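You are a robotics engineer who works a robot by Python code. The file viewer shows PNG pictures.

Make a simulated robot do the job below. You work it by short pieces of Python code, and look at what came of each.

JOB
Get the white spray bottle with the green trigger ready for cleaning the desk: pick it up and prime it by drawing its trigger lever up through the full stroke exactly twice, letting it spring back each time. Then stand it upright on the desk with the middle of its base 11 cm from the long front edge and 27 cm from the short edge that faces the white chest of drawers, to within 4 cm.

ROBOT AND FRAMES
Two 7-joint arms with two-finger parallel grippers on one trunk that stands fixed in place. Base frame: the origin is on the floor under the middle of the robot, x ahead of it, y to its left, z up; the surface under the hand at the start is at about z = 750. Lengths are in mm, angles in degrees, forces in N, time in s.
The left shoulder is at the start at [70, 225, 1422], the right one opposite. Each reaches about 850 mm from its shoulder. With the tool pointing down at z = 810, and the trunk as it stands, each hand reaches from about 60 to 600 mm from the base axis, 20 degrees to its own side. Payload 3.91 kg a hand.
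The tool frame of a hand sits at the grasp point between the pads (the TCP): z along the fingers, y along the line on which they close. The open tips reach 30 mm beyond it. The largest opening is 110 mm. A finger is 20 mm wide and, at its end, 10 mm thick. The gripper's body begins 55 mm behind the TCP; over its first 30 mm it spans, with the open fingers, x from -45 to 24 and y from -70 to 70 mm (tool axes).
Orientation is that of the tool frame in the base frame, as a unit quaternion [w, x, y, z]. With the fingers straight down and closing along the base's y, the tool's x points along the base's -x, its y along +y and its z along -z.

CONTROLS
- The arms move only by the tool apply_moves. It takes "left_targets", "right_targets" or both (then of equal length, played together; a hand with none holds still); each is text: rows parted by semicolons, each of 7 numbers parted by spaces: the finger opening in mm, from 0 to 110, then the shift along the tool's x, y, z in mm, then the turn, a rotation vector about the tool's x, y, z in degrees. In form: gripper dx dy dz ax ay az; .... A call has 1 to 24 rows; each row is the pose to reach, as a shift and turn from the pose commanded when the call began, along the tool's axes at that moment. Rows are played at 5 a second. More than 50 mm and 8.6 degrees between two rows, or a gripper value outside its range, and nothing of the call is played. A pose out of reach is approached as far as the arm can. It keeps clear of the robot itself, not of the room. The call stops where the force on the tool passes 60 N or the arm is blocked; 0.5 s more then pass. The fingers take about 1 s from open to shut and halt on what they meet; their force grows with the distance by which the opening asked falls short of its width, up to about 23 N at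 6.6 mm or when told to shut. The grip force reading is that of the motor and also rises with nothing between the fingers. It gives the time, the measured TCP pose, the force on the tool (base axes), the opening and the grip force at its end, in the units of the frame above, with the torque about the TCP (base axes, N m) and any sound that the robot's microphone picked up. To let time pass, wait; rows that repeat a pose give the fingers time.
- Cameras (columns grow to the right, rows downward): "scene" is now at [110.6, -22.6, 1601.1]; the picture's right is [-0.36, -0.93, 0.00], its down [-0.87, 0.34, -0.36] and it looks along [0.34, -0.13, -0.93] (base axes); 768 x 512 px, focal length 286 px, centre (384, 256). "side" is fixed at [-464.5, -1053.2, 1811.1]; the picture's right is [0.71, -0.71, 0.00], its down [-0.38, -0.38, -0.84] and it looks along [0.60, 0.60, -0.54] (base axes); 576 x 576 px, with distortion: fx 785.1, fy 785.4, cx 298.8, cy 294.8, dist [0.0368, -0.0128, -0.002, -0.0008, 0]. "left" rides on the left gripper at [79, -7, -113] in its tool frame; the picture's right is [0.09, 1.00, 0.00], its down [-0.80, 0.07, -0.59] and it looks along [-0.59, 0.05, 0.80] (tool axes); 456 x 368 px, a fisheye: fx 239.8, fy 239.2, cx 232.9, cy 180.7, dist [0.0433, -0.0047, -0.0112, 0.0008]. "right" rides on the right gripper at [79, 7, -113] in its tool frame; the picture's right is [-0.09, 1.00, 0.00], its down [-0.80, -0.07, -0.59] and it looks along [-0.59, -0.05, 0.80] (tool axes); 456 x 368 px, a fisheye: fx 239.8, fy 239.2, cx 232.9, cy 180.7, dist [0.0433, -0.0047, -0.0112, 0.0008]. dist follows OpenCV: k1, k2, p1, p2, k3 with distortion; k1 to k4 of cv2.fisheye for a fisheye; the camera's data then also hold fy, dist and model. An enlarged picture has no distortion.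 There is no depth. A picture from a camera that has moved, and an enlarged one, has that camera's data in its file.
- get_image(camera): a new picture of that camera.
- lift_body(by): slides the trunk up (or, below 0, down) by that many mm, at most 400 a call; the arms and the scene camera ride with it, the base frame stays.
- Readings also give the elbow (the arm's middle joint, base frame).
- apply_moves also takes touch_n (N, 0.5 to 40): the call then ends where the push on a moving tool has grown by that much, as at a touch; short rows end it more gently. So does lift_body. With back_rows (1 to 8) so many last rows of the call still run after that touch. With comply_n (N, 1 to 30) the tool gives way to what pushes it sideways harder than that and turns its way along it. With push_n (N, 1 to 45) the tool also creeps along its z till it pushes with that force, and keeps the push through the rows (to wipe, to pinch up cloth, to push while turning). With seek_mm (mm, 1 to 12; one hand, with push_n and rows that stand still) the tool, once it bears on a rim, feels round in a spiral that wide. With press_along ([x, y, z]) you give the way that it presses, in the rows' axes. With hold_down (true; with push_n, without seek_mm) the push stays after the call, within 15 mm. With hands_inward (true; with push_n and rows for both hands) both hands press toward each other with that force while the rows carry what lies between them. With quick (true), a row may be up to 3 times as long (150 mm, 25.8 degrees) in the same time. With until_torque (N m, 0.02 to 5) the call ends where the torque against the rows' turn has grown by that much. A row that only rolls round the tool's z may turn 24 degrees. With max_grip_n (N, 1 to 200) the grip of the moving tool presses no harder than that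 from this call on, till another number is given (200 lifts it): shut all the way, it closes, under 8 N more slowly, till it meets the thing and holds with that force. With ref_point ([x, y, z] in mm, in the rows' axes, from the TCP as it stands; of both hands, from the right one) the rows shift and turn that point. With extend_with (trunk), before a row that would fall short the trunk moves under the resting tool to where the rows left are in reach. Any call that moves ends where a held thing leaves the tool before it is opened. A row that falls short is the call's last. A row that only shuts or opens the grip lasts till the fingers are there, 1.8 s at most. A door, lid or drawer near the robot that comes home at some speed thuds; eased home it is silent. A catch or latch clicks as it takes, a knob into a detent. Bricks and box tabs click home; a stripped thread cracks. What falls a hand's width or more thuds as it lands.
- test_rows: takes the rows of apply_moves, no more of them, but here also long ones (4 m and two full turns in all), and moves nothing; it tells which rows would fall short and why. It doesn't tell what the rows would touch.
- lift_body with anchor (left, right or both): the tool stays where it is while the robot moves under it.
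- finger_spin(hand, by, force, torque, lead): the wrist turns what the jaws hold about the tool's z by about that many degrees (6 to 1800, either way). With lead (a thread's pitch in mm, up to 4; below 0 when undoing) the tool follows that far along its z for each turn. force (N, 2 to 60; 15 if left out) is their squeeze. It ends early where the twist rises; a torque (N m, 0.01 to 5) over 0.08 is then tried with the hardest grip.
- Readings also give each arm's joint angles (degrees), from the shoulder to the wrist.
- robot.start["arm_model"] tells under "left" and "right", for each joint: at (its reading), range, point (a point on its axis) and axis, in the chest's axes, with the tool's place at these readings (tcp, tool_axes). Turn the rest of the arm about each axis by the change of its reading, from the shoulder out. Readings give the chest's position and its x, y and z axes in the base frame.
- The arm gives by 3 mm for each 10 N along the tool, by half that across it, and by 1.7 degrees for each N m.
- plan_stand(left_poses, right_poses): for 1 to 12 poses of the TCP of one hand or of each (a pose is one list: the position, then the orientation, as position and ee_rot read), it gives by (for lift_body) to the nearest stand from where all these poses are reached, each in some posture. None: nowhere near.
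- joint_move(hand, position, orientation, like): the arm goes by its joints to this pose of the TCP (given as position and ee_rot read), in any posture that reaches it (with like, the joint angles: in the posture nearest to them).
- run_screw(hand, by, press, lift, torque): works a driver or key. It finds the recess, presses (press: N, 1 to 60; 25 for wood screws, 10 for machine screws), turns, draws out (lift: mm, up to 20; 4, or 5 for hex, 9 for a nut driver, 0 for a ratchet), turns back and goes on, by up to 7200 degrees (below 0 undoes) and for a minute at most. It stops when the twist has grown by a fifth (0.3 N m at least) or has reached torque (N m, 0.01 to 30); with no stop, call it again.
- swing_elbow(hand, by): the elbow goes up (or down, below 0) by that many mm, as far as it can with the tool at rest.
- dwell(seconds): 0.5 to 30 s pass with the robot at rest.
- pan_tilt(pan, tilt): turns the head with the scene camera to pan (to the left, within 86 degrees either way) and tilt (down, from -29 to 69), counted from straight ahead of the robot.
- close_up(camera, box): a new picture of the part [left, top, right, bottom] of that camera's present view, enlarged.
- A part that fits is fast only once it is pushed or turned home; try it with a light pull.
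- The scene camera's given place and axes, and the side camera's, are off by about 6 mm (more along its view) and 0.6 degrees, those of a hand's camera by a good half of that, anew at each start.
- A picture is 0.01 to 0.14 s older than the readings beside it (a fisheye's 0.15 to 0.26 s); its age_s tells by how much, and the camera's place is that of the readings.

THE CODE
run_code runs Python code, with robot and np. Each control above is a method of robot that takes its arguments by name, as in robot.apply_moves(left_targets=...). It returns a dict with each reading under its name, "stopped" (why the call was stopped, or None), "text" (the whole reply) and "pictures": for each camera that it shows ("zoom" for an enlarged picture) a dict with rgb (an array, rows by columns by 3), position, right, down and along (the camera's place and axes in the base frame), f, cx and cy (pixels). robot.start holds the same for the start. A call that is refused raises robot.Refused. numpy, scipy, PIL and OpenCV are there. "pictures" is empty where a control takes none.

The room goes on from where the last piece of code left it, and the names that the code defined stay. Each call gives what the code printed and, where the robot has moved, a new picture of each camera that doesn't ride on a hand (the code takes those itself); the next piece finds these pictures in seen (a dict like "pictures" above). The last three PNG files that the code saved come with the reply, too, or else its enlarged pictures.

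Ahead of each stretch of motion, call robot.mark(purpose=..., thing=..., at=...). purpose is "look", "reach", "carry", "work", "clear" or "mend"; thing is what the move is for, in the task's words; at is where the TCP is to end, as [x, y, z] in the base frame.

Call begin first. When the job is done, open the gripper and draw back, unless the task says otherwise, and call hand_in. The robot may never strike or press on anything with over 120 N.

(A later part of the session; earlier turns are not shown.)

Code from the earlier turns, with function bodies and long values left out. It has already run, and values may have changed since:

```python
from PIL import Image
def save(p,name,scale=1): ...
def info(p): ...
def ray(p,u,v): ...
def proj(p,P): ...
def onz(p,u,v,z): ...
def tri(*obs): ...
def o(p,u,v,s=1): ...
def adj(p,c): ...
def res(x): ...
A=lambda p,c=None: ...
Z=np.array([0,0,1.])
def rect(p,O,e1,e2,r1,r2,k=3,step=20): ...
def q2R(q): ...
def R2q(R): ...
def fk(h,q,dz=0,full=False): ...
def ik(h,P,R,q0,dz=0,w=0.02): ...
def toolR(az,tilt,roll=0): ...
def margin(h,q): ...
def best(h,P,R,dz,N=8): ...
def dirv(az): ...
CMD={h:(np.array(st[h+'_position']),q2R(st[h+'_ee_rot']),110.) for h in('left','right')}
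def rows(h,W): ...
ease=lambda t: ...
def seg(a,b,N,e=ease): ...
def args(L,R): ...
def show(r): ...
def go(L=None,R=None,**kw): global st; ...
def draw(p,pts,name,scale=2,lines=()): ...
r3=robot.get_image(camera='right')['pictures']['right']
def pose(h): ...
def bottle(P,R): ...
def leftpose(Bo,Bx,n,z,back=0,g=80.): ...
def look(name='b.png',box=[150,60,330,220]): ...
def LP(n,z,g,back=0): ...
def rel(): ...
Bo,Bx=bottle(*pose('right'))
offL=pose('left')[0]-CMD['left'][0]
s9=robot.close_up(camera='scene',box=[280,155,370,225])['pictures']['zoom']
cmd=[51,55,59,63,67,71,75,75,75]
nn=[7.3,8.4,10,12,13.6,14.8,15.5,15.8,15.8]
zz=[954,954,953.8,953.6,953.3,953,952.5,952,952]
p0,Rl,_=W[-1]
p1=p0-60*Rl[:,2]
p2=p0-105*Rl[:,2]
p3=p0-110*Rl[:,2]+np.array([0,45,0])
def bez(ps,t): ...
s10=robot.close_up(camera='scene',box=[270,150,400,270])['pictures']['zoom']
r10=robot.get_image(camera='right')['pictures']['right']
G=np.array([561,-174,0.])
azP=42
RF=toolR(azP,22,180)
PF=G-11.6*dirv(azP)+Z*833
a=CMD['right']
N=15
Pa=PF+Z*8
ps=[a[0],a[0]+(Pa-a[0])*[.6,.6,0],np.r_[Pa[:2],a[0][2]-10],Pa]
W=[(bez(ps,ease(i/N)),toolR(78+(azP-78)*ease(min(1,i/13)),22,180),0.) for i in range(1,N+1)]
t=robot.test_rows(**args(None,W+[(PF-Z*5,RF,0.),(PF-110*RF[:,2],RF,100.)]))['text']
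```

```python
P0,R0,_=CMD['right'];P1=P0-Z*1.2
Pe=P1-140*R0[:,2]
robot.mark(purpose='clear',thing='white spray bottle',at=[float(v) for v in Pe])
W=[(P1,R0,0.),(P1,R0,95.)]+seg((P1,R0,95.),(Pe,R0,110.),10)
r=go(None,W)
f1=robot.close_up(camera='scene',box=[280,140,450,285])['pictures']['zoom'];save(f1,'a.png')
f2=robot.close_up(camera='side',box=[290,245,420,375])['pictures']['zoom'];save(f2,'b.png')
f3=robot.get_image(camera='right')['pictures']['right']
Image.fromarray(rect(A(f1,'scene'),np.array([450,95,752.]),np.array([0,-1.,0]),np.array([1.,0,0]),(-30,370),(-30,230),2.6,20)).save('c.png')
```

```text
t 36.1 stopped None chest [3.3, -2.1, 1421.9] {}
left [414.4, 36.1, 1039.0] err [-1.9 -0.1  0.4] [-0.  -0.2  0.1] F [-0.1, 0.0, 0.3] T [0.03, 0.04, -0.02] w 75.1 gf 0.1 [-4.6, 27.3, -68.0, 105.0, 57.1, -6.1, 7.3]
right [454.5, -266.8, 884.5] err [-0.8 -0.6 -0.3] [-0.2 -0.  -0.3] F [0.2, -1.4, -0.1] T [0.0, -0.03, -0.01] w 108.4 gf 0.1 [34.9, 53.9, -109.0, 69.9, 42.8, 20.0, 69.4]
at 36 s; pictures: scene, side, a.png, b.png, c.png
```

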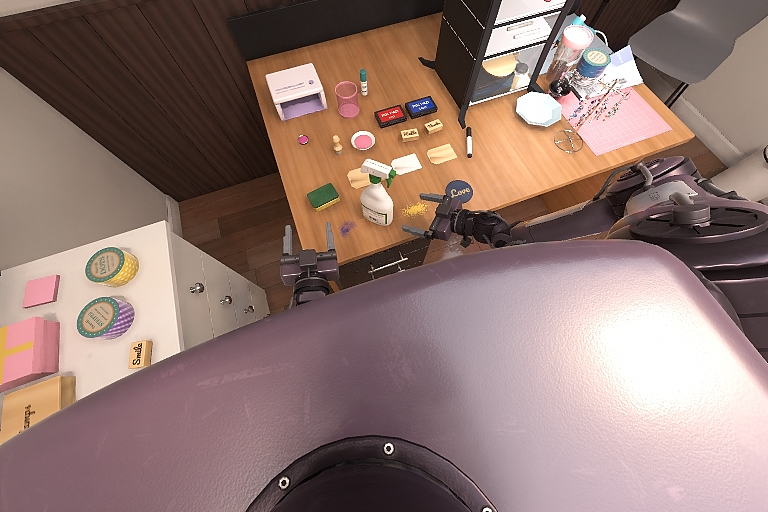

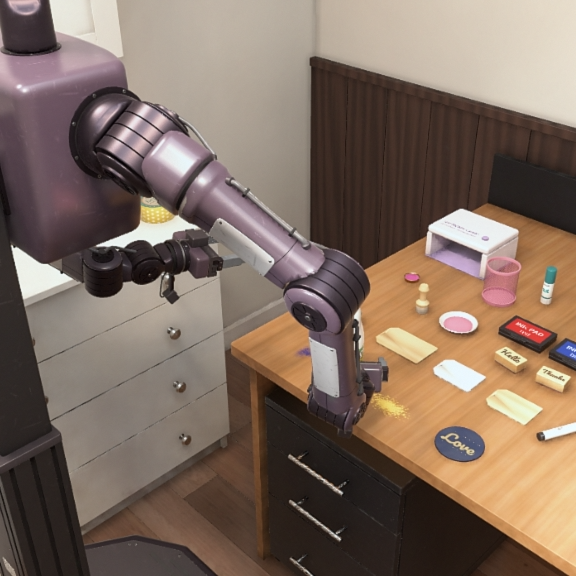

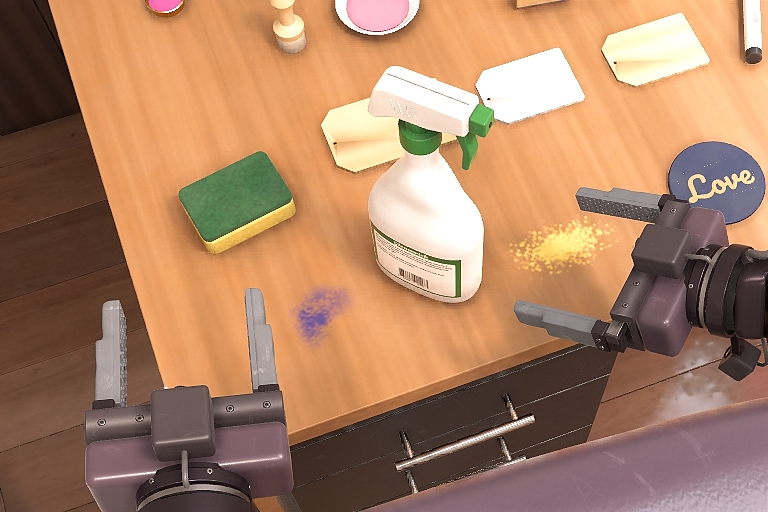

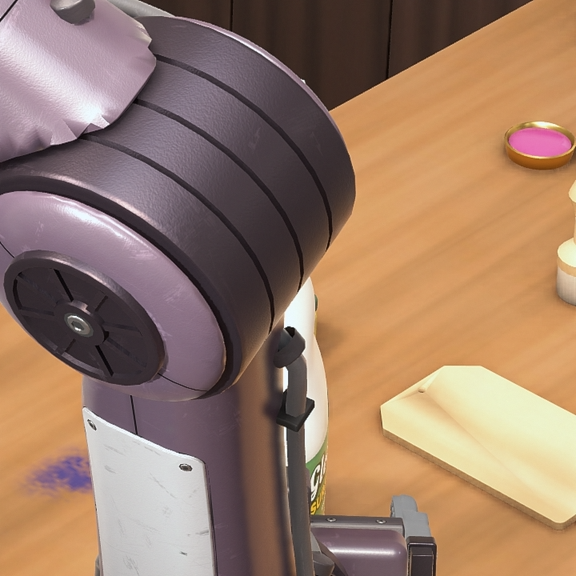

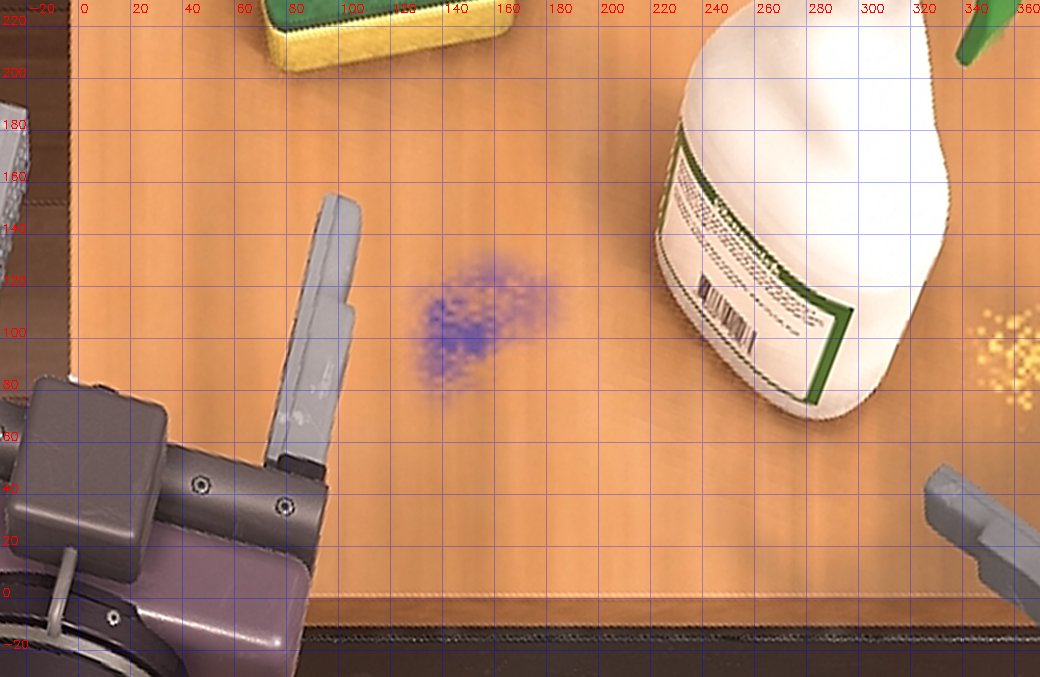

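Request:
hand_in()

```text
Handed in.
```

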